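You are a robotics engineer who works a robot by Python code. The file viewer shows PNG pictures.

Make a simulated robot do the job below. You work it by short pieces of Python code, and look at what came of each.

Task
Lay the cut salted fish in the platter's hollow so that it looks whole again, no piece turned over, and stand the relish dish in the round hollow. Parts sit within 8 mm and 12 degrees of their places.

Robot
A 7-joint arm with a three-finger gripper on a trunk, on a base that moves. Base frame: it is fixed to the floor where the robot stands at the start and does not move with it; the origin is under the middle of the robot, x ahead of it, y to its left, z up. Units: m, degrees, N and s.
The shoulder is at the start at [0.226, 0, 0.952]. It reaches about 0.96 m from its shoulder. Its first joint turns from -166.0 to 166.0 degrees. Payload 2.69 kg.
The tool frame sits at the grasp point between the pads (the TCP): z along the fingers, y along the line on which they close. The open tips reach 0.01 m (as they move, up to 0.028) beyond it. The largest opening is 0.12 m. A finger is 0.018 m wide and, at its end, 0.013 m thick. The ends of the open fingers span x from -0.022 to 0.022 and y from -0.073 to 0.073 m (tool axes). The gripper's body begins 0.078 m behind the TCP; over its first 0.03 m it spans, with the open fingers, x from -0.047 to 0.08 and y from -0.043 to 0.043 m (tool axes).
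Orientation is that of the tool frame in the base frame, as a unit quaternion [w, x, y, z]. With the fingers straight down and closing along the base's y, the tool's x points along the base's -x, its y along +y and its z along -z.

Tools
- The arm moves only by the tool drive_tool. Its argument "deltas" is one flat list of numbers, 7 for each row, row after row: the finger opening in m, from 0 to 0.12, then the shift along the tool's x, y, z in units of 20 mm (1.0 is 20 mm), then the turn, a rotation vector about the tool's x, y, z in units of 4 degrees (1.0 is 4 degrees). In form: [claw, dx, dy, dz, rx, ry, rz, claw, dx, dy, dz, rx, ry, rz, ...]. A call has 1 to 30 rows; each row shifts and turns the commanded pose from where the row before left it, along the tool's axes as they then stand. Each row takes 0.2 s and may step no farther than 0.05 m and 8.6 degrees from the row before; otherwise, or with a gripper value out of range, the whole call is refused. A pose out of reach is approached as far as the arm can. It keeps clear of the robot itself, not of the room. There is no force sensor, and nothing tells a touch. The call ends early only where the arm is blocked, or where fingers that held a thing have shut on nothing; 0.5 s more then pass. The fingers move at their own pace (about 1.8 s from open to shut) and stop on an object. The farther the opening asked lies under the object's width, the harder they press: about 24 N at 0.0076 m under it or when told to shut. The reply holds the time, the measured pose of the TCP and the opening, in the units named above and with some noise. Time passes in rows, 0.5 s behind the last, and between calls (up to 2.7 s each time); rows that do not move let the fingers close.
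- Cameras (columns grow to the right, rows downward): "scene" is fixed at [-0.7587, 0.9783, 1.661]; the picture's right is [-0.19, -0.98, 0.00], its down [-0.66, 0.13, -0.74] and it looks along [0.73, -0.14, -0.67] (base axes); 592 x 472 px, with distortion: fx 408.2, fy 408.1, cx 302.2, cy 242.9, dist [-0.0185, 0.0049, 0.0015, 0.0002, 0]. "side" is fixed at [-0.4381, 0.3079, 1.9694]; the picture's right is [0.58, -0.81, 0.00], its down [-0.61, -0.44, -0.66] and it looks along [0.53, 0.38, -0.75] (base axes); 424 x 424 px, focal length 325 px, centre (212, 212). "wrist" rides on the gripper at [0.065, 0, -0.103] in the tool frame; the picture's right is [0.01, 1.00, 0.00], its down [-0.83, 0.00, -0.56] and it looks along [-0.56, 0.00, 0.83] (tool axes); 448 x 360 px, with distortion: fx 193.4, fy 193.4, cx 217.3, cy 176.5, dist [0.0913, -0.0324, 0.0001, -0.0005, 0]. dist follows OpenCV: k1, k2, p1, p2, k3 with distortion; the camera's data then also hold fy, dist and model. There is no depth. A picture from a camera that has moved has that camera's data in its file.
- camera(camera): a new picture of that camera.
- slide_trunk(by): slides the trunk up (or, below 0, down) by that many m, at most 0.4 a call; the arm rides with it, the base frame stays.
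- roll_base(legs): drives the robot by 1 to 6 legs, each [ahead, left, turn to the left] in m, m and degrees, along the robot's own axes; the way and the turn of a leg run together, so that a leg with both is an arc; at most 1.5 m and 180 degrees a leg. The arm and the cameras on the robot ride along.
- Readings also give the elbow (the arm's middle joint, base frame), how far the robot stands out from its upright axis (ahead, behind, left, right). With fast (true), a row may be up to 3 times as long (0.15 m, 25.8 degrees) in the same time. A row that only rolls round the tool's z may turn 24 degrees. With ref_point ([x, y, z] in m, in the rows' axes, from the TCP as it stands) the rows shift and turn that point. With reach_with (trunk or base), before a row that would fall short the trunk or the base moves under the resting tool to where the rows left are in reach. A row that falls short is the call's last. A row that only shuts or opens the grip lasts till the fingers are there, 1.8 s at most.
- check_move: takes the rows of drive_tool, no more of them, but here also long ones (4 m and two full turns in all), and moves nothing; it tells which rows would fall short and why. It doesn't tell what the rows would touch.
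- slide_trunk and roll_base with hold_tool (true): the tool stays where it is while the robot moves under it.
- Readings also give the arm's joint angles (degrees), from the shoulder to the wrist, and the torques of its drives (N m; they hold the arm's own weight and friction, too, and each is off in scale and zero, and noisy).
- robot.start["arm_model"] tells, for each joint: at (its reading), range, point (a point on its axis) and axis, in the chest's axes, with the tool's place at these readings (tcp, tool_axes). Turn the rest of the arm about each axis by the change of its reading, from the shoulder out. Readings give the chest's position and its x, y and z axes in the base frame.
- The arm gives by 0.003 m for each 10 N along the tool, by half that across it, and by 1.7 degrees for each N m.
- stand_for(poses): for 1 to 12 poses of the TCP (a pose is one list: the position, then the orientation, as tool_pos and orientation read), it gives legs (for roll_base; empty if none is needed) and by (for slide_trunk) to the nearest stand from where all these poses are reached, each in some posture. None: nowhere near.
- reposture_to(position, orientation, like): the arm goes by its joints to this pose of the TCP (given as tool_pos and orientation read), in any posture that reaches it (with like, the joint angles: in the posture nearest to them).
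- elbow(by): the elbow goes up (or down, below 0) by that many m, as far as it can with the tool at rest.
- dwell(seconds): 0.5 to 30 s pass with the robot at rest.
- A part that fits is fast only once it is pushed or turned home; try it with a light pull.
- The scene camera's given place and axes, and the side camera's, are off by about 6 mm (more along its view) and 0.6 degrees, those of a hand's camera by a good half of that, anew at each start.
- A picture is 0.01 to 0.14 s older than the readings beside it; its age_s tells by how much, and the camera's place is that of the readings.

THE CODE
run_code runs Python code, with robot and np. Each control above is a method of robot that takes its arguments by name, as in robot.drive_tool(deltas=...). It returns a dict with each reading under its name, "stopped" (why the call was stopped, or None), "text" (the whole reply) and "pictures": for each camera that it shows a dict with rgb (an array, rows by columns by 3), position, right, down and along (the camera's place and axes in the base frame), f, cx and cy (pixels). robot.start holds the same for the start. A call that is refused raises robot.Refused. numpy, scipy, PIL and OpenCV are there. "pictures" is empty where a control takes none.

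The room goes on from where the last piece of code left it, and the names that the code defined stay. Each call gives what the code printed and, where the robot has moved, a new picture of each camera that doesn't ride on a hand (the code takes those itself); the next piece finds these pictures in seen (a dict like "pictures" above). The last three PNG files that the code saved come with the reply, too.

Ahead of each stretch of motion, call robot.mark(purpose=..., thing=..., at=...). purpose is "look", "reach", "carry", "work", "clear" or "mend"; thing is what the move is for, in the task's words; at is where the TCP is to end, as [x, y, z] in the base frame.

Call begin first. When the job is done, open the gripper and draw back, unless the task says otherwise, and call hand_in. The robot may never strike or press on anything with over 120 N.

Request:
begin()

```text
The code runs in /workdir/runs/start0.
time_s: 0.0
tool_pos: [0.3752, 0.2299, 1.1182]
orientation: [-0.001, 0.0, 1.0, 0.001]
opening: 0.1199
joint angles: [16.1, 123.8, -42.2, 106.9, -38.1, 115.2, -61.4]
joint torques: [-0.12, 8.87, 5.33, -5.52, -0.14, 0.11, -0.05]
elbow: [0.5042, -0.0571, 1.1715]
trunk travel left (down, up): [-0.529, 0.084]
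robot x, y, heading: [0.0002, 0.0013, -0.1]
stands out: [0.584, 0.306, 0.311, 0.306]
chest position: [0.1261, -0.001, 0.9523]
chest axes: [[1.0, 0.0, 0.0], [0.0, 1.0, 0.0], [0.0, 0.0, 1.0]]
at 0 s; pictures: scene, side
```

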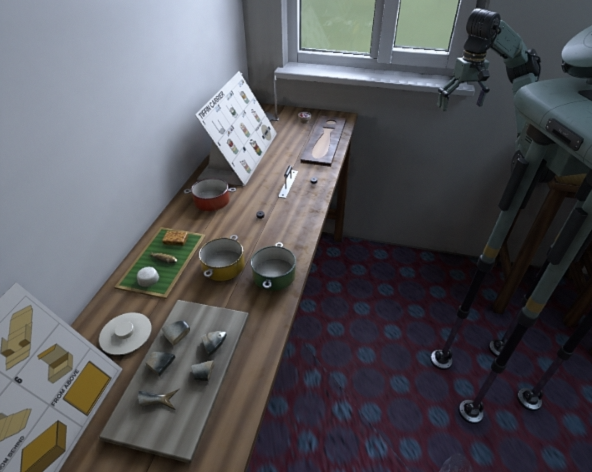

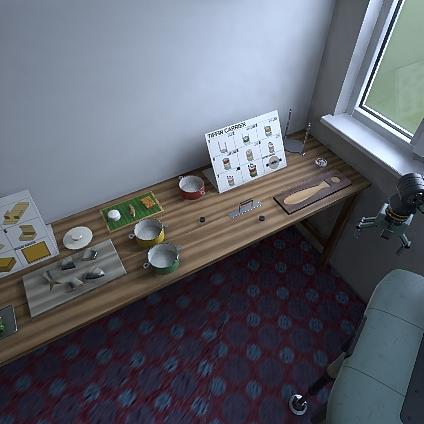

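```python
import cv2, json
from PIL import Image
s=robot.start
for k,v in s.items():
    if k!='pictures': print(k, v)
P=s['pictures']
for c in P:
    print(c,{k:(v if k!='rgb' else v.shape) for k,v in P[c].items()})
def crop(img,x0,y0,x1,y1,sc,name):
    im=Image.fromarray(img[y0:y1,x0:x1]).resize(((x1-x0)*sc,(y1-y0)*sc),Image.LANCZOS); im.save(name)
crop(P['scene']['rgb'],90,280,270,472,6,'a.png')
crop(P['scene']['rgb'],260,90,380,200,9,'b.png')
crop(P['side']['rgb'],250,130,390,240,8,'c.png')
```

```text
stopped None
text time_s: 0.0
tool_pos: [0.3752, 0.2299, 1.1182]
orientation: [-0.001, 0.0, 1.0, 0.001]
opening: 0.1199
joint angles: [16.1, 123.8, -42.2, 106.9, -38.1, 115.2, -61.4]
joint torques: [-0.12, 8.87, 5.33, -5.52, -0.14, 0.11, -0.05]
elbow: [0.5042, -0.0571, 1.1715]
trunk travel left (down, up): [-0.529, 0.084]
robot x, y, heading: [0.0002, 0.0013, -0.1]
stands out: [0.584, 0.306, 0.311, 0.306]
chest position: [0.1261, -0.001, 0.9523]
chest axes: [[1.0, 0.0, 0.0], [0.0, 1.0, 0.0], [0.0, 0.0, 1.0]]
time_s 0.0
tool_pos [0.3752, 0.2299, 1.1182]
orientation [-0.001, 0.0, 1.0, 0.001]
opening 0.1199
joint angles [16.1, 123.8, -42.2, 106.9, -38.1, 115.2, -61.4]
joint torques [-0.12, 8.87, 5.33, -5.52, -0.14, 0.11, -0.05]
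elbow [0.5042, -0.0571, 1.1715]
trunk travel left (down, up) [-0.529, 0.084]
robot x, y, heading [0.0002, 0.0013, -0.1]
stands out [0.584, 0.306, 0.311, 0.306]
chest position [0.1261, -0.001, 0.9523]
chest axes [[1.0, 0.0, 0.0], [0.0, 1.0, 0.0], [0.0, 0.0, 1.0]]
arm_model {'at': [16.15, 123.76, -42.16, 106.95, -38.13, 115.16, -61.43], 'range': [[-164.0, 164.0], [-66.0, 124.0], [-147.0, 147.0], [2.0, 147.0], [-164.0, 164.0], [-115.0, 115.0], [-172.0, 172.0]], 'point': [[0.1, 0.0, 0.1], [0.1, 0.0, 0.0], [0.1862, -0.025, 0.06], [0.3801, -0.0565, 0.2218], [0.3551, 0.035, 0.2961], [0.2491, 0.2293, 0.4008], [0.2491, 0.2295, 0.3308]], 'axis': [[0.0, 0.0, -1.0], [-0.2781, -0.9605, 0.0], [0.7986, -0.2312, 0.5557], [-0.5644, -0.6083, 0.558], [-0.4327, 0.7937, 0.4275], [-0.878, -0.4786, -0.0001], [-0.0011, 0.0023, -1.0]], 'slides': [False, False, False, False, False, False, False], 'tcp': [0.2489, 0.2298, 0.1654], 'tool_axes': [[-1.0, -0.0004, 0.0011], [-0.0004, 1.0, 0.0023], [-0.0011, 0.0023, -1.0]]}
scene {'position': array([-0.7587,  0.9783,  1.661 ]), 'right': array([-0.1939, -0.981 ,  0.    ]), 'down': array([-0.6551,  0.1295, -0.7443]), 'along': array([ 0.7302, -0.1443, -0.6678]), 'f': 408.2, 'cx': 302.2, 'cy': 242.9, 'fy': 408.1, 'dist': array([-0.0185,  0.0049,  0.0015,  0.0002,  0.    ]), 'model': 'radial', 'age_s': 0.112, 'rgb': (472, 592, 3)}
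wrist {'position': array([0.3125, 0.2283, 1.2215]), 'right': array([-0.0033,  1.    ,  0.0013]), 'down': array([0.8317, 0.002 , 0.5551]), 'along': array([ 0.5551,  0.0029, -0.8317]), 'f': 193.4, 'cx': 217.3, 'cy': 176.5, 'fy': 193.4, 'dist': array([ 0.0913, -0.0324,  0.0001, -0.0005,  0.    ]), 'model': 'radial', 'age_s': 0.019, 'rgb': (360, 448, 3)}
side {'position': array([-0.4381,  0.3079,  1.9694]), 'right': array([ 0.5833, -0.8123,  0.    ]), 'down': array([-0.6125, -0.4398, -0.6569]), 'along': array([ 0.5336,  0.3831, -0.754 ]), 'f': 324.7, 'cx': 212.0, 'cy': 212.0, 'age_s': 0.087, 'rgb': (424, 424, 3)}
at 0 s; pictures: a.png, b.png, c.png
```

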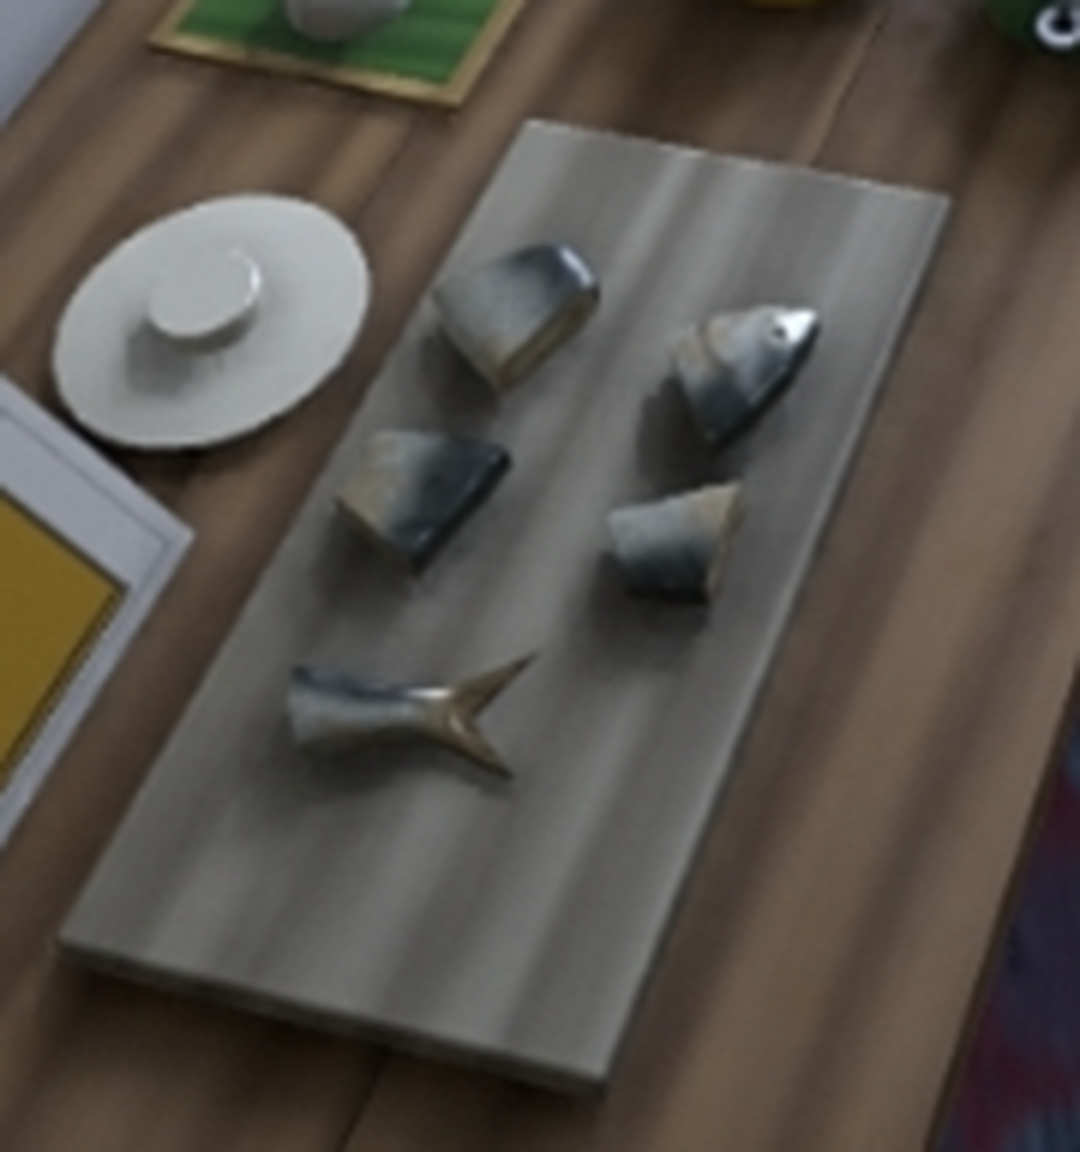

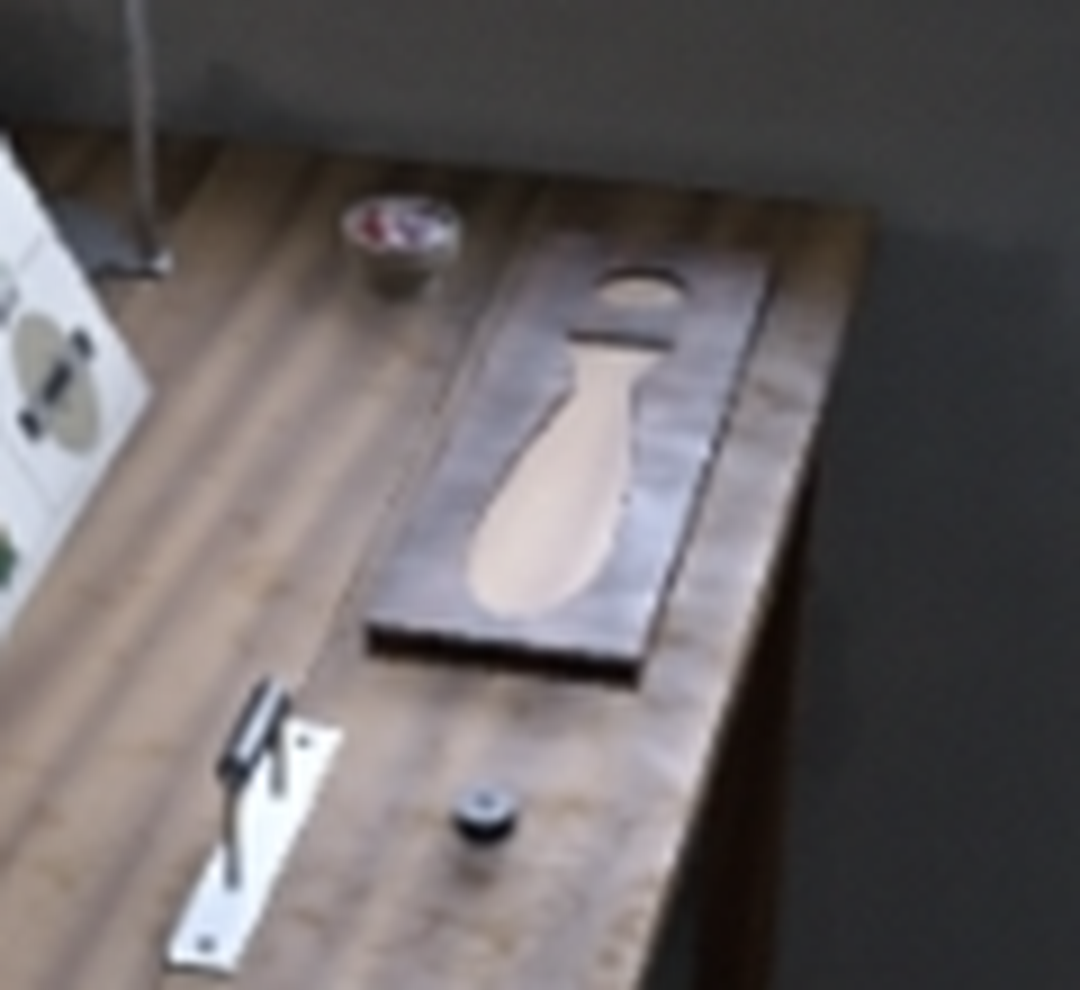

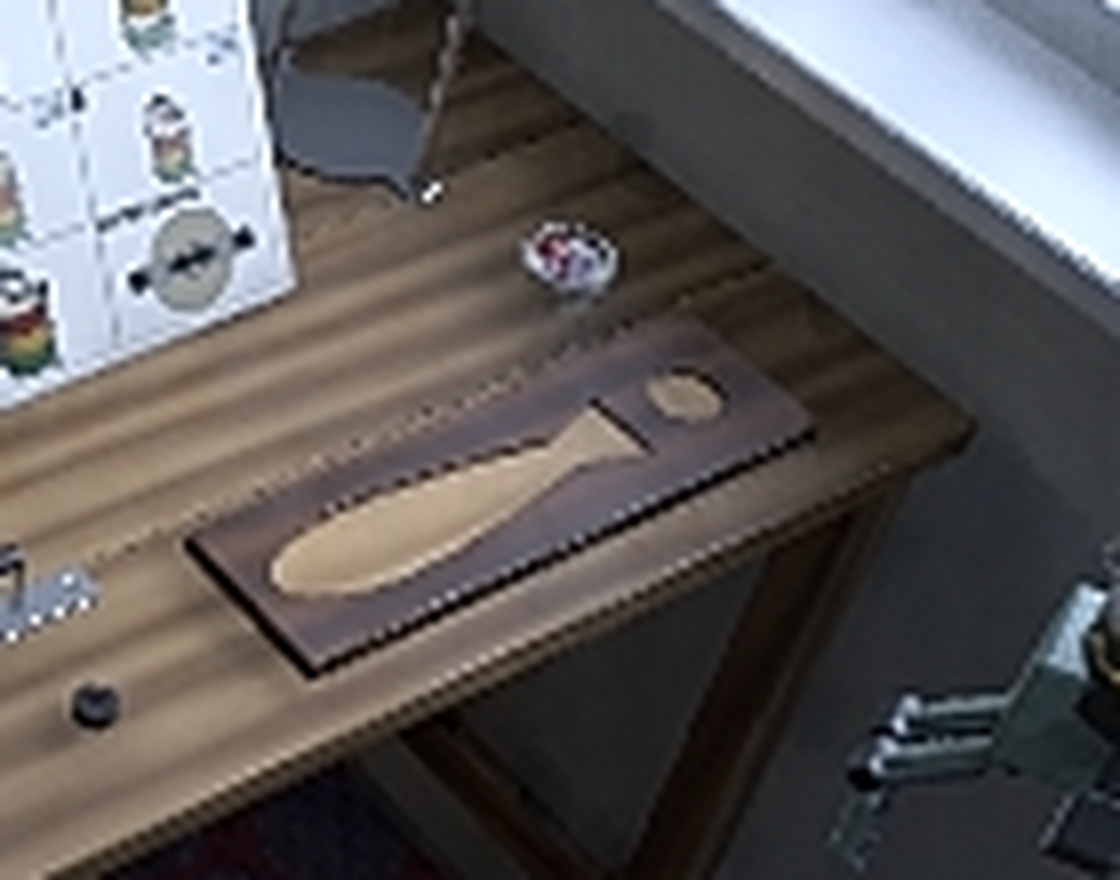

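```python
def K(c): return np.array([[c['f'],0,c['cx']],[0,c.get('fy',c['f']),c['cy']],[0,0,1.]])
def Rm(c):
    M=np.array([c['right'],c['down'],c['along']]).T
    u,_,vt=np.linalg.svd(M); return u@vt
def rays(c,px):
    px=np.array(px,float).reshape(-1,1,2)
    n=cv2.undistortPoints(px,K(c),np.array(c.get('dist',np.zeros(5)),float)).reshape(-1,2)
    d=np.c_[n,np.ones(len(n))]@Rm(c).T
    return d/np.linalg.norm(d,axis=1,keepdims=True)
def onz(c,px,z):
    d=rays(c,px); o=np.array(c['position']); t=(z-o[2])/d[:,2]
    return o+d*t[:,None]
def proj(c,X):
    X=np.array(X,float).reshape(-1,3)
    Xc=(X-np.array(c['position']))@Rm(c)
    p,_=cv2.projectPoints(Xc,np.zeros(3),np.zeros(3),K(c),np.array(c.get('dist',np.zeros(5)),float))
    return p.reshape(-1,2)
def tri(obs):
    A=np.zeros((3,3));b=np.zeros(3)
    for c,p in obs:
        d=rays(c,p)[0];M=np.eye(3)-np.outer(d,d);A+=M;b+=M@np.array(c['position'])
    X=np.linalg.solve(A,b)
    return X,[np.round(proj(c,X)[0]-p,1) for c,p in obs]
def avg(cam,n=8):
    L=[robot.camera(camera=cam)['pictures'][cam] for i in range(n)]
    c=dict(L[-1]); c['rgbf']=np.mean([l['rgb'].astype(float) for l in L],0); c['rgb']=np.clip(c['rgbf']+.5,0,255).astype(np.uint8)
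    for k in ['position','right','down','along']: c[k]=np.mean([l[k] for l in L],0)
    return c
SC=avg('scene');SD=avg('side')
np.set_printoptions(precision=4,suppress=True,linewidth=150)
fb=lambda x,y:(260+(x+.5)/9-.5,90+(y+.5)/9-.5)
fc=lambda x,y:(250+(x+.5)/8-.5,130+(y+.5)/8-.5)
for n,a,b in [('pl near-left',(367,622),(187,537)),('pl near right',(641,657),(316,664)),('far right',(772,256),(817,425)),('far left',(553,232),(683,307)),('round',(641,288),(686,396)),('dish',(402,224),(570,255)),('knob',(485,804),(95,702)),('table corner',(876,208),(975,422))]:
    print(n,*tri([(SC,fb(*a)),(SD,fc(*b))]))
crop(SD['rgb'],10,225,140,325,8,'a.png')
crop(SD['rgb'],0,0,424,424,3,'b.png')
crop(SC['rgb'],0,0,592,472,2,'c.png')
print(robot.camera(camera='wrist')['text'])
```

```text
pl near-left [0.6243 0.708  0.8343] [array([1.1, 1.3]), array([-0.2, -1.4])]
pl near right [0.5782 0.5973 0.8323] [array([0.9, 1.1]), array([-0.2, -1.2])]
far right [0.9481 0.433  0.8309] [array([1.1, 1.3]), array([-0.2, -1.5])]
far left [0.9936 0.5407 0.8365] [array([0.5, 0.6]), array([-0.1, -0.6])]
round [0.9214 0.5097 0.8334] [array([1. , 1.2]), array([-0.2, -1.3])]
dish [0.9864 0.6204 0.8492] [array([0.8, 1. ]), array([-0.2, -1. ])]
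knob [0.4791 0.6877 0.8315] [array([1. , 1.2]), array([-0.2, -1.2])]
table corner [1.0273 0.3526 0.8158] [array([0.9, 1.1]), array([-0.2, -1.3])]
taken
at 0 s; pictures: a.png, b.png, c.png
```

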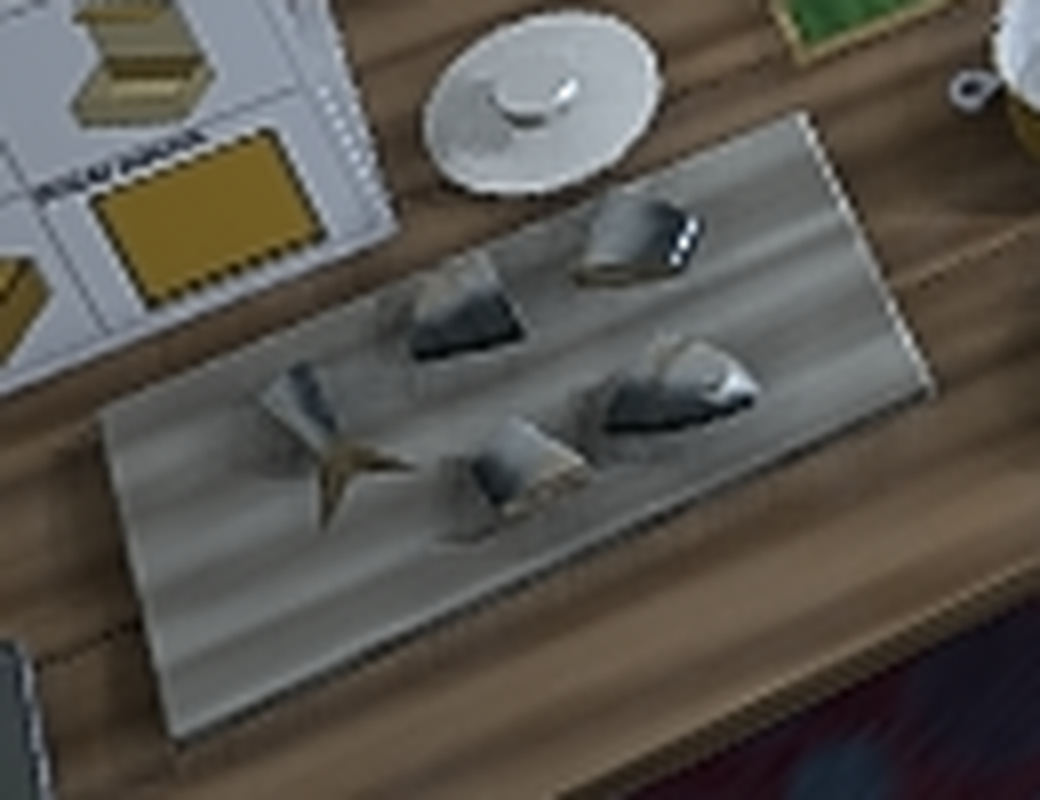

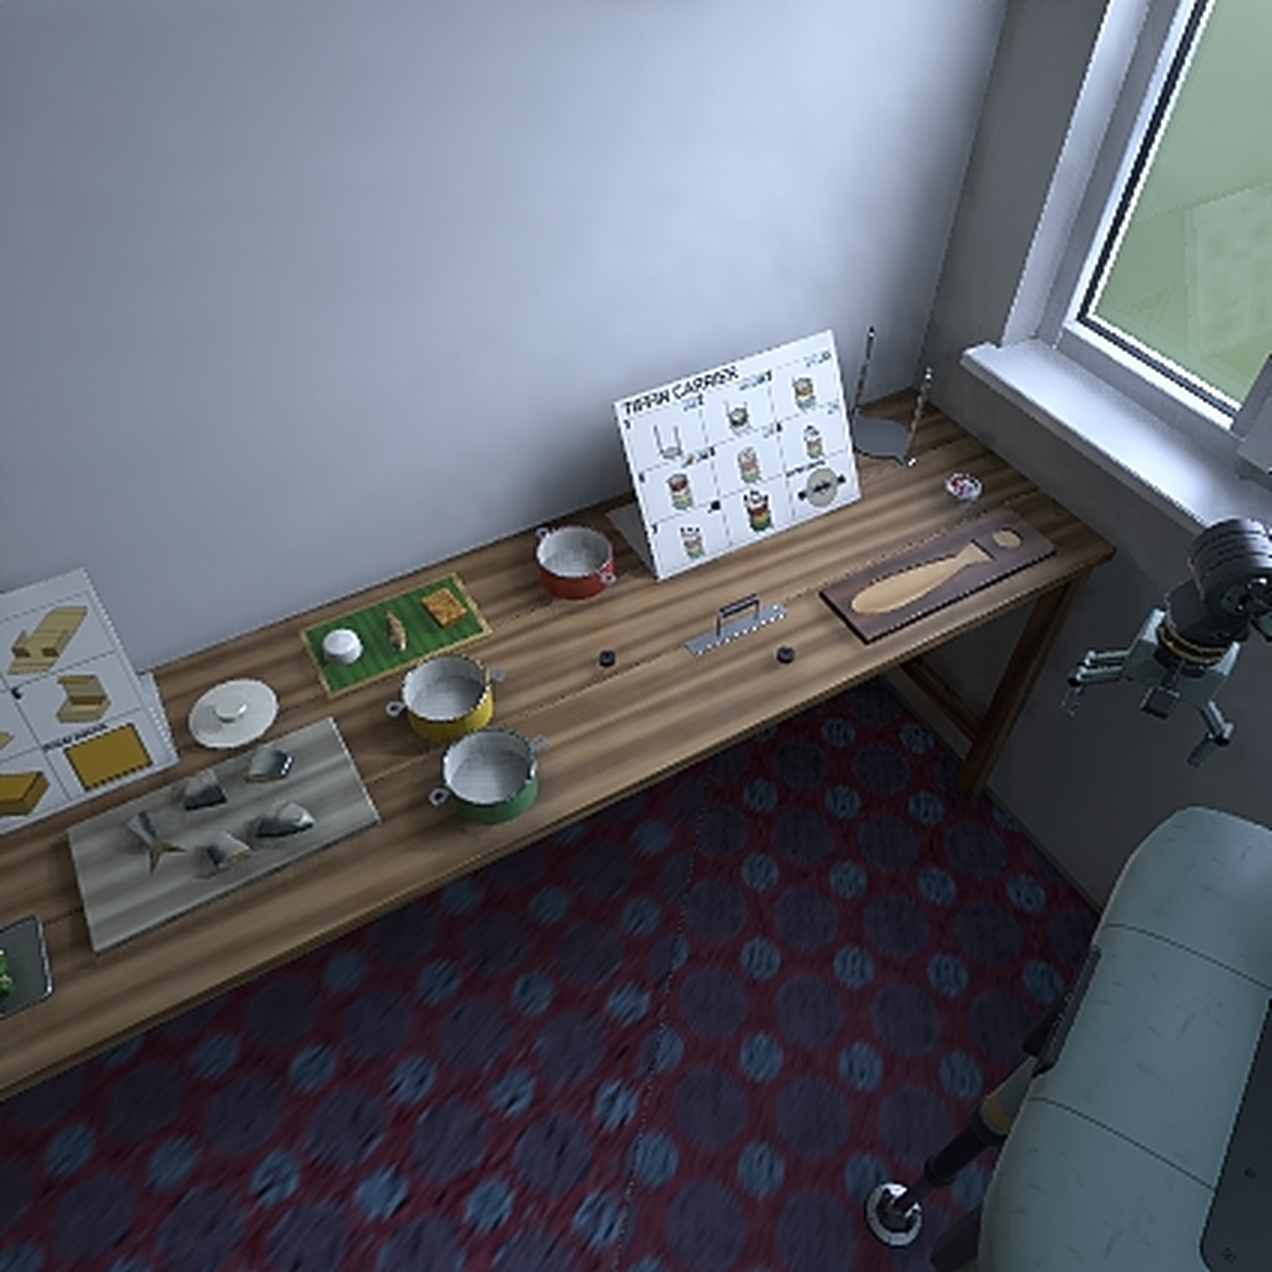

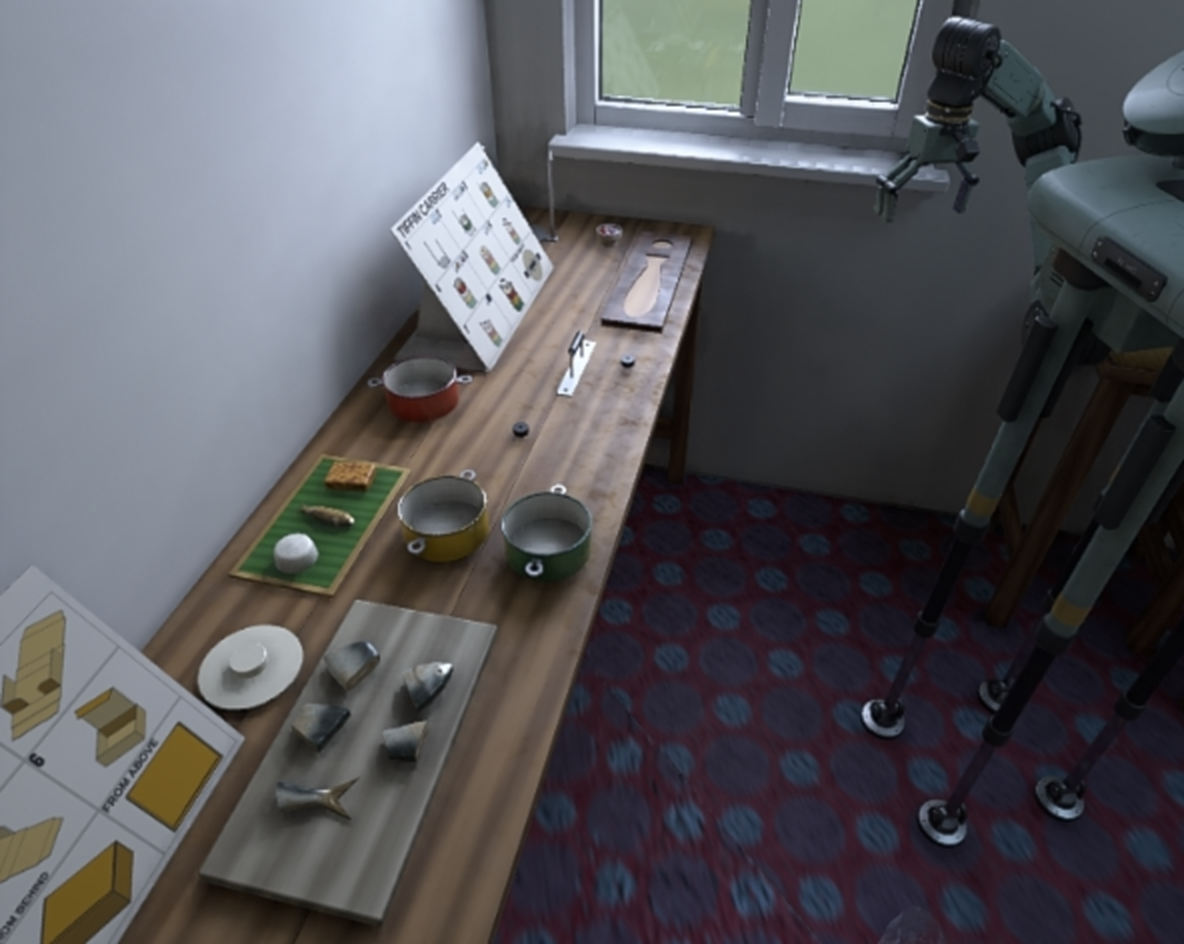

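```python
fa=lambda x,y:(90+(x+.5)/6-.5,280+(y+.5)/6-.5)
fd=lambda x,y:(10+(x+.5)/8-.5,225+(y+.5)/8-.5)
for n,a,b in [('b far-left',(528,120),(804,113)),('b far right',(950,197),(935,388)),('b near right',(606,1078),(174,738)),('b near left',(58,938),(100,413)),('tail tip1',(538,652),(417,467)),('tail tip2',(515,777),(324,529)),('eye',(779,331),(714,385)),('lid',(203,292),(533,88))]:
    print(n,*tri([(SC,fa(*a)),(SD,fd(*b))]))
print('edge',onz(SC,[(713/2,228/2),(600/2,612/2),(495/2,940/2)],0.815))
print('edge',onz(SD,[(1113/3,548/3),(600/3,797/3),(0,1088/3)],0.815))
print('wall',onz(SD,[(917/3,388/3),(160/3,668/3)],0.815))
print('feet',onz(SC,[(883/2,720/2),(943/2,825/2),(1060/2,800/2),(998/2,695/2)],0.01))
print('stool',onz(SC,[(998/2,622/2),(1140/2,650/2)],0.0))
print('wall floor',onz(SC,[(700/2,480/2),(950/2,512/2)],0.0))
print('sill',tri([(SC,(551/2,143/2)),(SD,(963/3,353/3))]))
print('card top',tri([(SC,(480/2,143/2)),(SD,(831/3,331/3))]),tri([(SC,(391/2,229/2)),(SD,(613/3,399/3))]))
print('card bot',tri([(SC,(553/2,267/2)),(SD,(860/3,497/3))]),tri([(SC,(489/2,371/2)),(SD,(660/3,579/3))]))
print('card2',tri([(SC,(33/2,566/2)),(SD,(82/3,569/3))]),tri([(SC,(243/2,740/2)),(SD,(178/3,763/3))]))
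W0=avg('wrist',4)
crop(W0['rgb'],0,0,448,360,3,'a.png')
```

```text
b far-left [-0.0109  1.1622  0.8293] [array([1.3, 1.3]), array([-0.1, -1.1])]
b far right [-0.0884  0.9834  0.8263] [array([1.6, 1.8]), array([-0.1, -1.6])]
b near right [-0.4223  1.1277  0.8308] [array([1.1, 1.4]), array([ 0.1, -1. ])]
b near left [-0.3431  1.3069  0.83  ] [array([1.5, 1.7]), array([-0. , -1.1])]
tail tip1 [-0.2707  1.1512  0.8333] [array([1.3, 1.5]), array([ 0. , -1.1])]
tail tip2 [-0.3182  1.1576  0.836 ] [array([1.3, 1.5]), array([ 0. , -1.1])]
eye [-0.1594  1.0572  0.8504] [array([1.2, 1.3]), array([-0. , -1.1])]
lid [-0.089   1.2867  0.8407] [array([1.6, 1.6]), array([-0.2, -1.2])]
edge [[ 1.0279  0.3588  0.815 ]
 [-0.0779  0.8497  0.815 ]
 [-0.4536  1.0252  0.815 ]]
edge [[ 1.0152  0.3496  0.815 ]
 [ 0.1117  0.7635  0.815 ]
 [-0.5814  1.0813  0.815 ]]
wall [[ 1.2495  0.8209  0.815 ]
 [-0.0981  1.4474  0.815 ]]
feet [[ 0.1319  0.1494  0.01  ]
 [-0.1235  0.1361  0.01  ]
 [-0.1228 -0.1361  0.01  ]
 [ 0.1408 -0.1478  0.01  ]]
stool [[ 0.346  -0.2743  0.    ]
 [ 0.1954 -0.5772  0.    ]]
wall floor [[ 1.0268  0.3261  0.    ]
 [ 0.7472 -0.3586 -0.    ]]
sill (array([1.1376, 0.7244, 0.9977]), [array([0.9, 1.2]), array([-0.2, -1.2])])
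card top (array([0.9391, 0.8957, 1.0776]), [array([0.8, 1.1]), array([-0.2, -1. ])]) (array([0.5673, 1.0741, 1.0786]), [array([0.5, 0.6]), array([-0.1, -0.5])])
card bot (array([0.8864, 0.7648, 0.8177]), [array([0.9, 1.1]), array([-0.2, -1.1])]) (array([0.5085, 0.9398, 0.8161]), [array([1. , 1.2]), array([-0.2, -1.1])])
card2 (array([-0.128 ,  1.4179,  1.0749]), [array([1.5, 1.3]), array([-0.3, -0.9])]) (array([-0.1876,  1.2873,  0.8136]), [array([1.5, 1.5]), array([-0.1, -1.1])])
at 0 s; pictures: a.png
```

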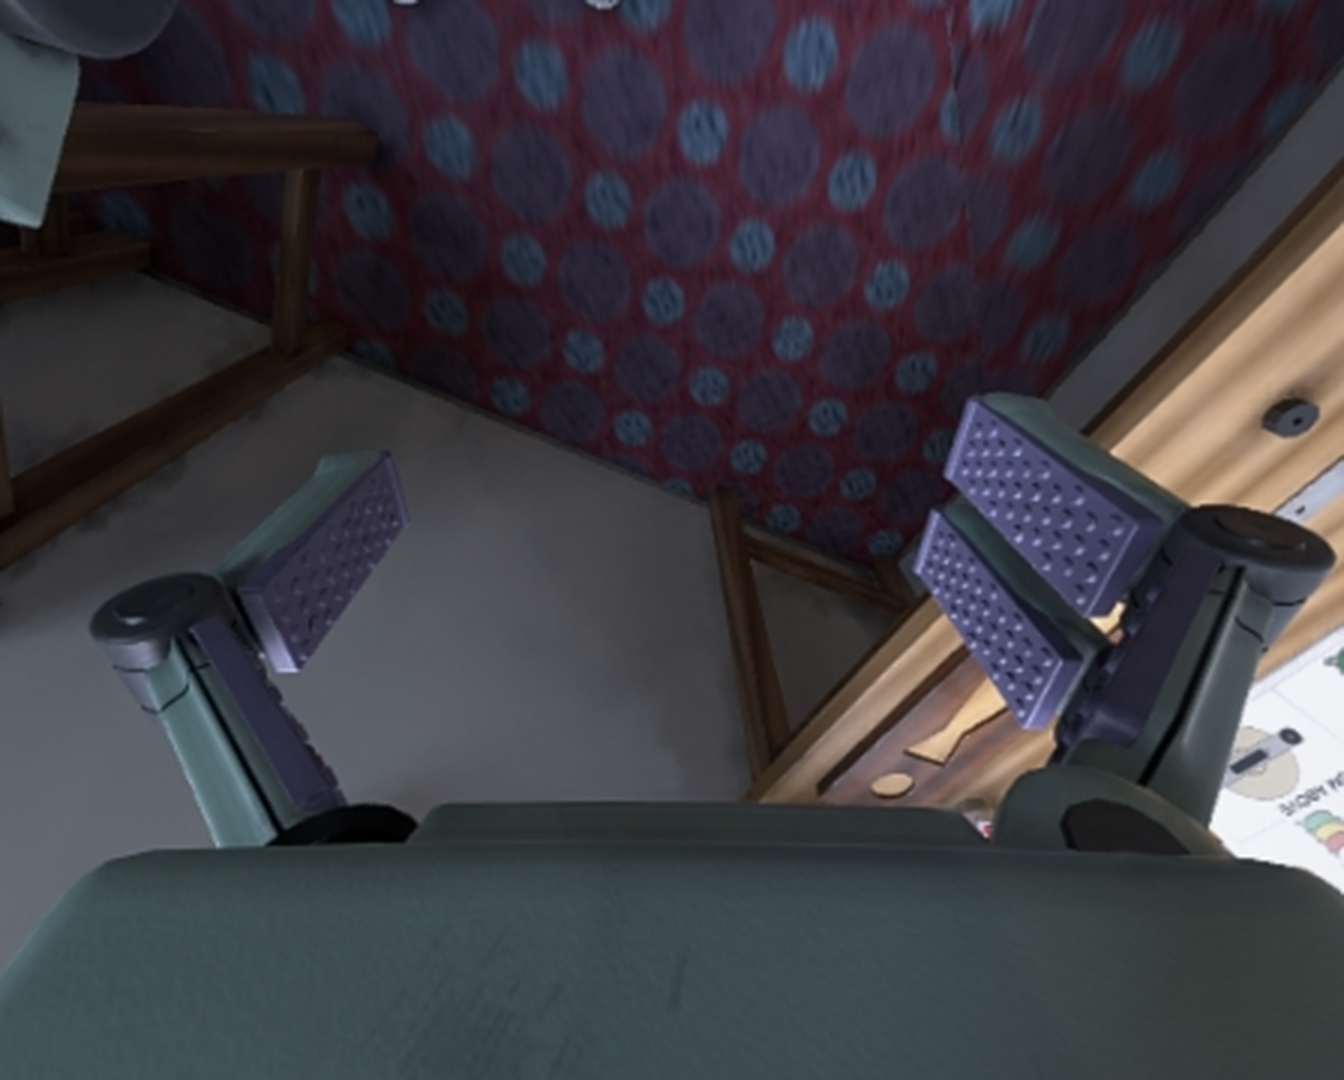

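```python
from scipy.spatial.transform import Rotation as Rot
TH=np.radians(-24.2)
U=np.array([np.cos(TH),np.sin(TH),0]);V=np.array([-np.sin(TH),np.cos(TH),0]);Z=np.array([0,0,1.])
TB=np.array([U,V,Z]).T
t2b=lambda p:np.array(p,float)@TB.T
b2t=lambda p:np.array(p,float)@TB
def ortho(c,u0,u1,v0,v1,z,res,grid=None,gain=1.0):
    us=np.arange(u0,u1,res);vs=np.arange(v1,v0,-res)
    uu,vv=np.meshgrid(us,vs)
    X=t2b(np.c_[uu.ravel(),vv.ravel(),np.full(uu.size,z)])
    Xc=(X-np.array(c['position']))@Rm(c)
    x=Xc[:,0]/Xc[:,2];y=Xc[:,1]/Xc[:,2];k1,k2,p1,p2,k3=np.array(c.get('dist',np.zeros(5)));r2=x*x+y*y
    g=1+k1*r2+k2*r2*r2
    px=(x*g+2*p1*x*y+p2*(r2+2*x*x))*c['f']+c['cx'];py=(y*g+p1*(r2+2*y*y)+2*p2*x*y)*c.get('fy',c['f'])+c['cy']
    bad=(Xc[:,2]<=0)|(r2>2.6);px[bad]=-10
    im=cv2.remap(c.get('rgbf',c['rgb']).astype(np.float32),px.reshape(uu.shape).astype(np.float32),py.reshape(uu.shape).astype(np.float32),cv2.INTER_CUBIC)
    im=np.clip(im*gain,0,255).astype(np.uint8)
    if grid:
        for a in np.arange(np.ceil(u0/grid),u1/grid)*grid:
            cv2.putText(im,'%.2f'%a,(int((a-u0)/res)-15,12),0,.4,(255,255,0),1)
            for b in np.arange(np.ceil(v0/grid),v1/grid)*grid:
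                cv2.drawMarker(im,(int(round((a-u0)/res)),int(round((v1-b)/res))),(255,255,0),0,5)
        for b in np.arange(np.ceil(v0/grid),v1/grid)*grid: cv2.putText(im,'%.2f'%b,(0,int((v1-b)/res)+4),0,.4,(255,255,0),1)
    return im
sv=lambda im,n:Image.fromarray(im).save(n)
sv(np.vstack([ortho(SC,-1,.9,.65,1.35,.83,.0015,.1),ortho(SD,-1,.9,.65,1.35,.83,.0015,.1)]),'a.png')
sv(ortho(SC,-.87,-.47,.83,1.07,.84,.0003,.02,1.5),'b.png')
sv(np.vstack([ortho(SC,.25,.72,.76,.93,.833,.0004,.02),ortho(SD,.25,.72,.76,.93,.833,.0004,.02)]),'c.png')
AM=s['arm_model']
def fk(q):
    Rr=np.eye(3);t=np.zeros(3);pts=[]
    for i in range(7):
        p=np.array(AM['point'][i]);a=np.array(AM['axis'][i]);a=a/np.linalg.norm(a)
        pts.append(Rr@p+t)
        Ri=Rot.from_rotvec(a*np.radians(q[i]-AM['at'][i])).as_matrix()
        t=t+Rr@(p-Ri@p);Rr=Rr@Ri
    return Rr@np.array(AM['tcp'])+t,Rr@np.array(AM['tool_axes']).T,np.array(pts)
for e in (2,10,20,30,40,147):
    p,Rr,pts=fk([0,90,0,e,0,0,0]);print(e,p,np.linalg.norm(pts[5]-pts[1]))
print(fk([0,90,0,0,0,90,0]))
print('body corner',tri([(SC,(1032/2,192/2)),(SD,(1180/3,818/3))]))
print('leg band',tri([(SC,(985/2,505/2)),(SD,(995/3,1110/3))]))
print('foot',tri([(SC,(883/2,718/2)),(SD,(893/3,1213/3))]))
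```

```text
2 [1.0563 0.0001 0.0207] 0.7211784009838904
10 [1.0525 0.0001 0.1039] 0.7234692099795745
20 [1.0316 0.0001 0.2057] 0.7213764822998815
30 [0.9934 0.0001 0.3024] 0.7137936440473117
40 [0.9389 0.     0.3909] 0.7007784052007899
147 [-0.0201 -0.      0.3892] 0.27220119293990147
(array([0.8201, 0.    , 0.2353]), array([[ 1.    , -0.0001, -0.    ],
       [ 0.0001,  1.    , -0.0001],
       [ 0.    ,  0.0001,  1.    ]]), array([[ 0.1   ,  0.    ,  0.1   ],
       [ 0.1   ,  0.    ,  0.    ],
       [ 0.208 , -0.    ,  0.    ],
       [ 0.46  , -0.    ,  0.0353],
       [ 0.5752,  0.0001, -0.    ],
       [ 0.8201,  0.    , -0.0001],
       [ 0.8201,  0.0001,  0.0699]]))
body corner (array([0.2111, 0.1784, 1.2119]), [array([1.4, 1.3]), array([-0.3, -2. ])])
leg band (array([0.087 , 0.1594, 0.7277]), [array([1.1, 0.9]), array([-0.1, -1.4])])
foot (array([0.1179, 0.1559, 0.0331]), [array([1.2, 1.1]), array([-0.1, -1.5])])
at 0 s; pictures: a.png, b.png, c.png
```

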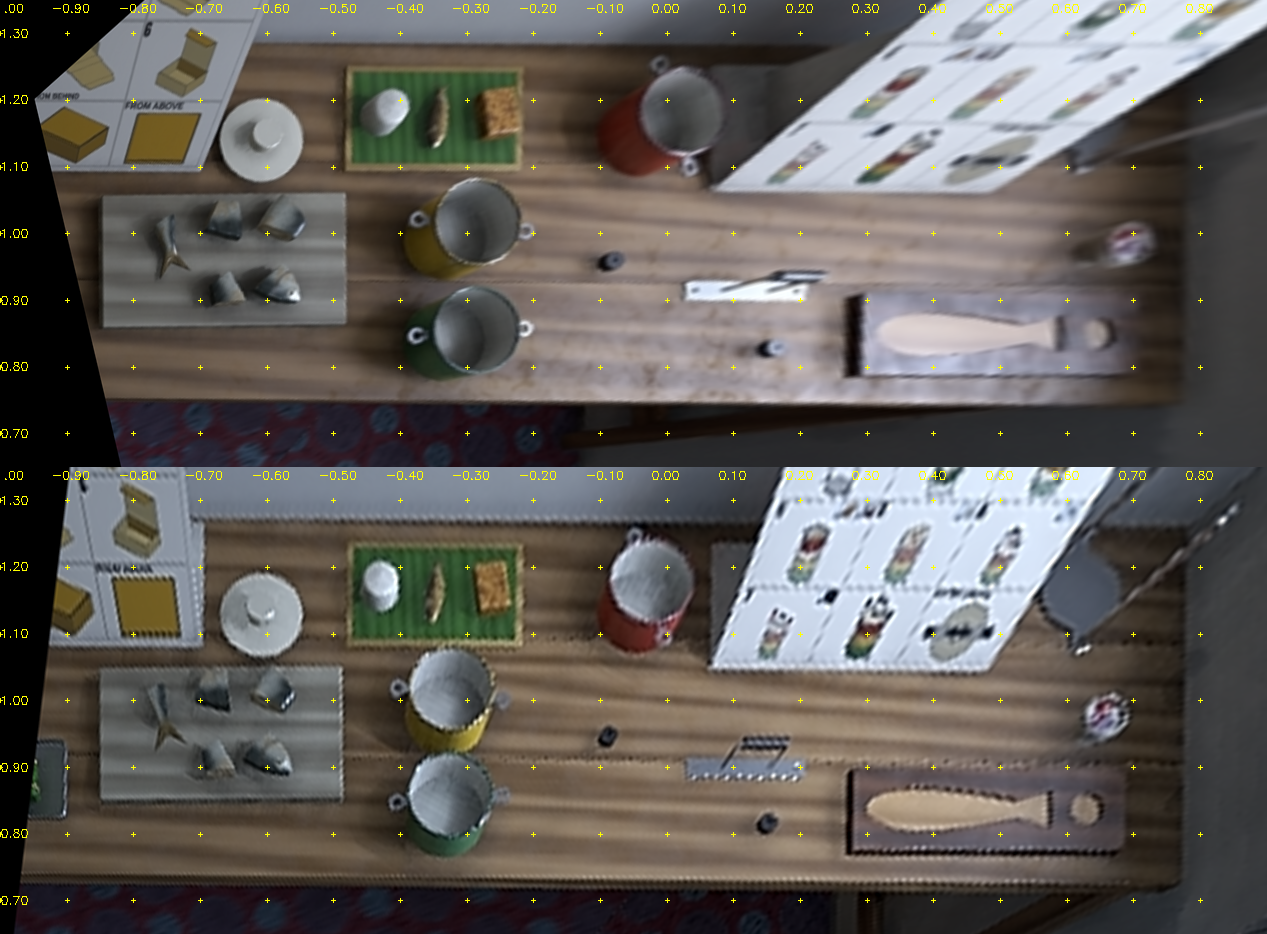

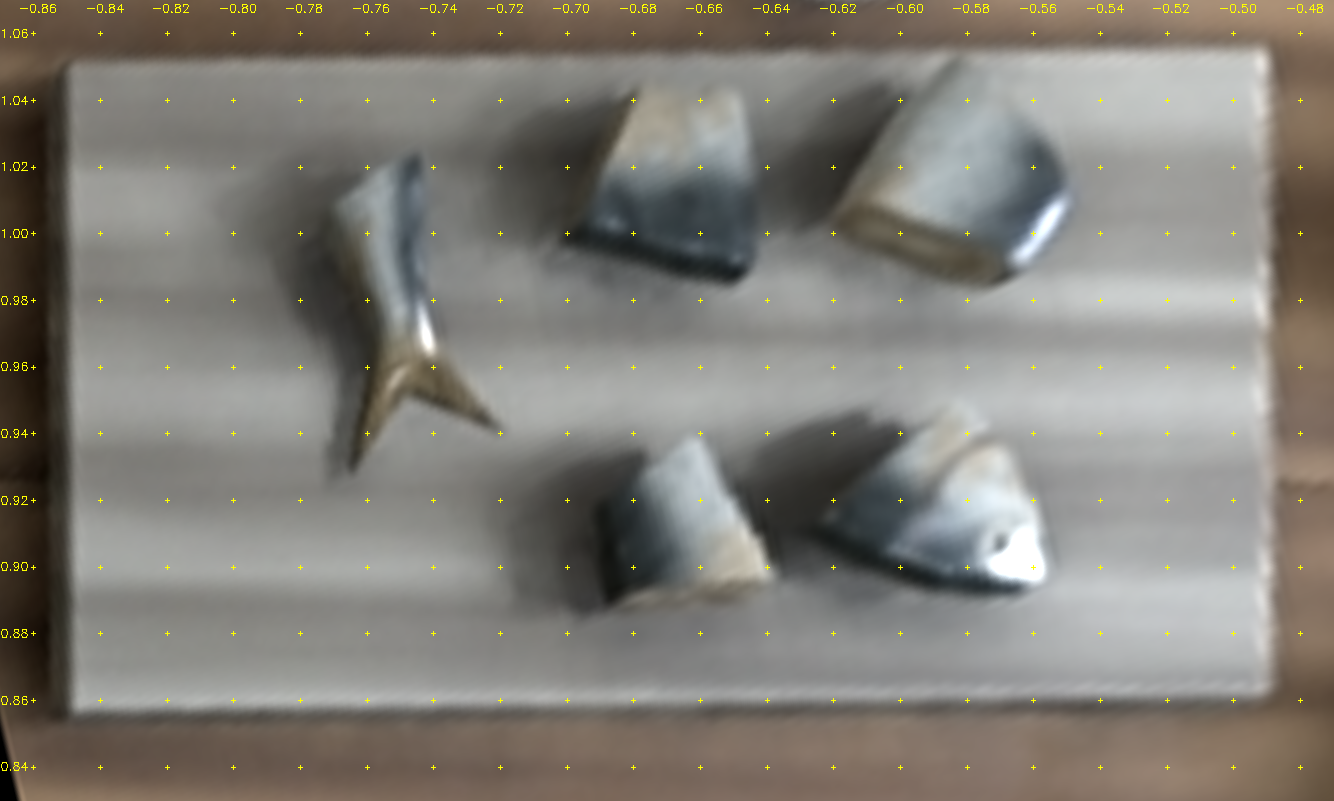

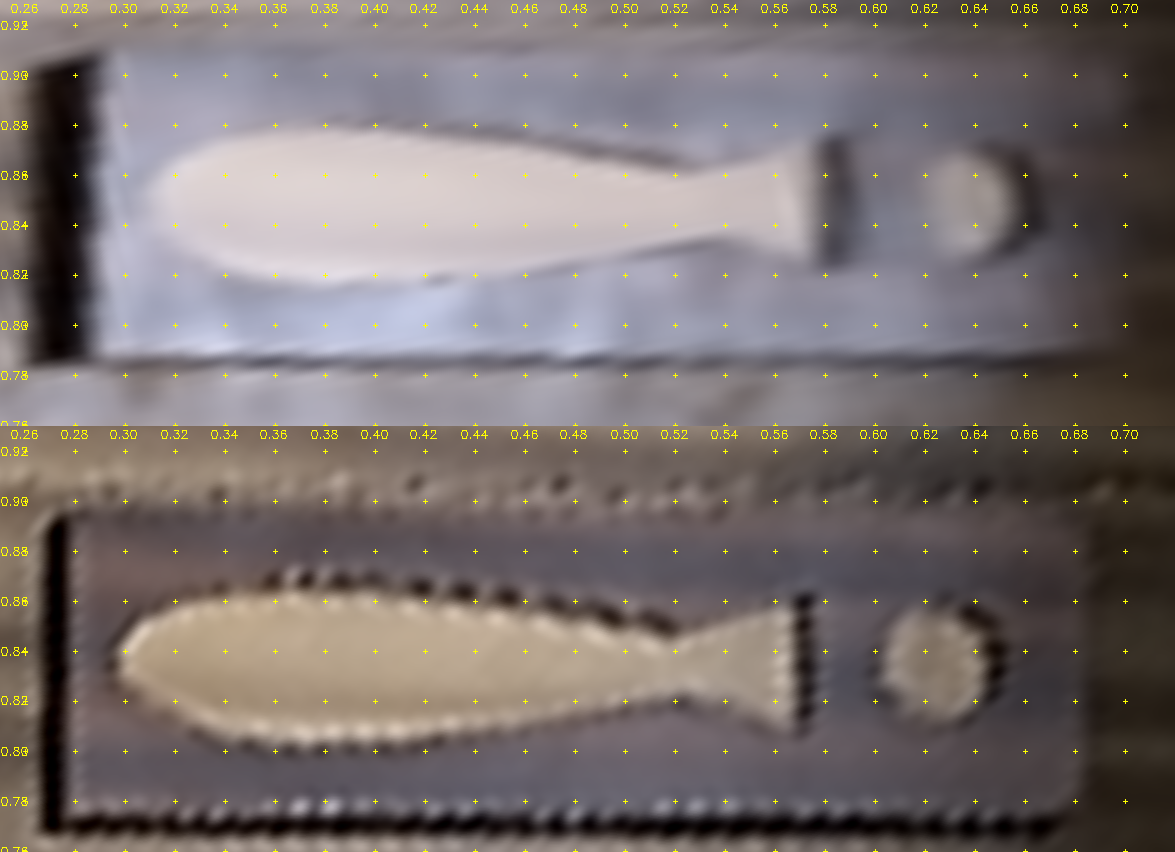

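```python
def show(r):
    global last
    last=r
    p=b2t(r['tool_pos']);q=r['orientation'];Rr=TB.T@Rot.from_quat([q[1],q[2],q[3],q[0]]).as_matrix()
    print('t',r['time_s'],'stop',r['stopped'],'tcp(t)',p,'az',round(np.degrees(np.arctan2(Rr[1,0],Rr[0,0])),2),'z',Rr[:,2],'open',r['opening'])
    print('  q',r['joint angles'],'tq',r['joint torques'],'elbow(t)',b2t(r['elbow']),'base',r['robot x, y, heading'],'chest',r['chest position'])
def arcleg(goal_t,head):
    x,y,h=last['robot x, y, heading'];d=t2b([*goal_t,0])[:2]-[x,y];th=np.radians(head-h);a=-(np.radians(h)+th/2)
    d=np.array([[np.cos(a),-np.sin(a)],[np.sin(a),np.cos(a)]])@d/np.sinc(th/2/np.pi)
    return [float(d[0]),float(d[1]),float(head-h)]
last=s
robot.mark(purpose='reach',thing='tail piece of the salted fish',at=t2b([-.757,.99,.845]).tolist())
show(robot.slide_trunk(by=0.075,hold_tool=True))
leg=arcleg((-.15,.46),65.8);print(leg)
show(robot.roll_base(legs=[leg]))
print(last['text'])
```

```text
t 1.8 stop None tcp(t) [0.248  0.3636 1.1178] az -155.8 z [-0.0026  0.001  -1.    ] open 0.1199
  q [17.9, 118.1, -45.9, 118.8, -41.8, 108.0, -59.4] tq [-0.28, 9.73, 6.14, -5.88, -0.06, 0.23, -0.11] elbow(t) [0.509  0.1513 1.2131] base [0.0002, 0.0013, -0.1] chest [0.1266, -0.0, 1.0235]
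[0.3209483455848713, 0.3965868696413645, 65.89999999999999]
t 5.6 stop None tcp(t) [-0.3704  0.8378  1.1186] az -90.39 z [-0.0022 -0.0034 -1.    ] open 0.1199
  q [17.9, 118.1, -45.9, 118.7, -41.8, 108.0, -59.4] tq [-0.06, 8.89, 5.74, -5.56, -0.11, 0.1, -0.05] elbow(t) [-0.0707  0.9862  1.2167] base [0.0589, 0.4754, 65.1] chest [0.1106, 0.5932, 1.0236]
time_s: 5.6
tool_pos: [0.0056, 0.916, 1.1186]
orientation: [-0.002, -0.54, 0.841, 0.0]
opening: 0.1199
joint angles: [17.9, 118.1, -45.9, 118.7, -41.8, 108.0, -59.4]
joint torques: [-0.06, 8.89, 5.74, -5.56, -0.11, 0.1, -0.05]
elbow: [0.3398, 0.9285, 1.2167]
trunk travel left (down, up): [-0.601, 0.012]
robot x, y, heading: [0.0589, 0.4754, 65.1]
stands out: [0.604, 0.306, 0.312, 0.306]
chest position: [0.1106, 0.5932, 1.0236]
chest axes: [[0.4172, 0.9088, -0.0002], [-0.9088, 0.4172, -0.0002], [-0.0001, 0.0002, 1.0]]
cut short: leg 1
at 6 s; pictures: scene, side
```

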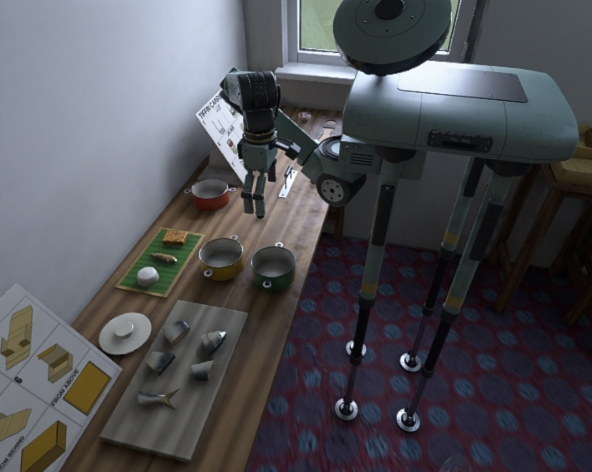

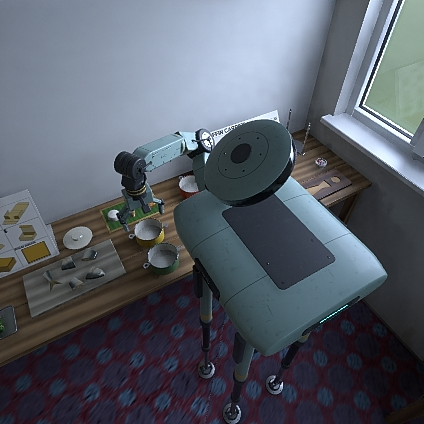

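```python
from scipy.interpolate import PchipInterpolator
def Rt(az,tilt=0):
    a=np.radians(az);x=np.array([np.cos(a),np.sin(a),0]);z=np.array([0,0,-1.])
    return TB@np.array([x,np.cross(z,x),z]).T@Rot.from_rotvec([0,np.radians(tilt),0]).as_matrix()
def pose(r):
    q=r['orientation'];return np.array(r['tool_pos']),Rot.from_quat([q[1],q[2],q[3],q[0]]).as_matrix()
def azof(R,near):
    x=b2t(R[:,0]);a=np.degrees(np.arctan2(x[1],x[0]));return near+(a-near+180)%360-180
def plan(wps,claw,start=None,step=.04,astep=7.5,claw0=None):
    # wps: [u,v,z,az] in the table frame, az unwrapped from the present one
    p,R=start if start is not None else pose(last)
    W=np.array([[*b2t(p),azof(R,AZ)]]+[list(w) for w in wps],float)
    d=np.maximum(np.linalg.norm(np.diff(W[:,:3],axis=0),axis=1)/step,np.abs(np.diff(W[:,3]))/astep)+1e-6
    f=PchipInterpolator(np.r_[0,np.cumsum(d)],W);D=f(np.linspace(0,d.sum(),600))
    L=np.r_[0,np.cumsum(np.maximum(np.linalg.norm(np.diff(D[:,:3],axis=0),axis=1)/step,np.abs(np.diff(D[:,3]))/astep))]
    n=1
    while True:
        i=np.arange(n);w=np.minimum(1,np.minimum(i+1,n-i)/2.5)
        if w.sum()>=L[-1]:break
        n+=1
    sl=np.cumsum(w)/w.sum()*L[-1]
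    rows=[]
    for k,l in enumerate(sl):
        x=np.array([np.interp(l,L,D[:,j]) for j in range(4)])
        p2=t2b(x[:3]);R2=Rt(x[3])
        rows+=[float(claw),*(R.T@(p2-p)/.02),*(np.degrees(Rot.from_matrix(R.T@R2).as_rotvec())/4)]
        p,R=p2,R2
    return [float(x) for x in rows],(p,R),W[-1,3]
def go(wps,claw,**k):
    global AZ,CMD
    rows,CMD_,az=plan(wps,claw,**k);print(len(rows)//7,'rows')
    for i in range(0,len(rows),210):
        r=robot.drive_tool(deltas=rows[i:i+210]);show(r)
        ex=r['text'].split('\n')[12:]
        if ex: print('  ',ex)
        if r['stopped'] or any('short' in e for e in ex): break
    AZ=azof(pose(r)[1],az);CMD=CMD_
    return r
AZ=270
S1=avg('scene',4)
for nm,(x0,y0,x1,y1) in dict(board=(100,300,250,460),pots=(190,180,300,295)).items():
    print(nm,cv2.phaseCorrelate(SC['rgbf'][y0:y1,x0:x1].mean(2),S1['rgbf'][y0:y1,x0:x1].mean(2)))
rows,_,_=plan([[-.62,.93,1.0,278],[-.755,.985,.92,284],[-.757,.99,.85,284]],.12)
print(len(rows)//7,robot.check_move(deltas=rows)['text'])
rows,_,_=plan([[-.757,.99,.85,284],[-.72,.99,.95,280],[-.45,1.0,.98,220],[-.14,1.02,.98,140],[.2,.95,.97,50],[.505,.842,.92,0],[.505,.842,.85,0]],.12,step=.1,astep=20)
print(len(rows)//7,robot.check_move(deltas=rows)['text'])
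W1=avg('wrist',6)
crop(W1['rgb'],0,0,448,360,3,'a.png')
print([robot.camera(camera='wrist')['pictures']['wrist']['position'] for i in range(4)])
```

```text
board ((-0.007918431459245312, 0.042724427800791887), 0.9672630156845172)
pots ((-0.09942243167147069, -0.0010441313771707428), 0.7826411991527372)
15 every row is in reach
24 every row is in reach
[array([-0.0201,  0.8552,  1.2201]), array([-0.0201,  0.8552,  1.2201]), array([-0.0201,  0.8552,  1.2201]), array([-0.0201,  0.8552,  1.2201])]
at 6 s; pictures: scene, side, a.png
```

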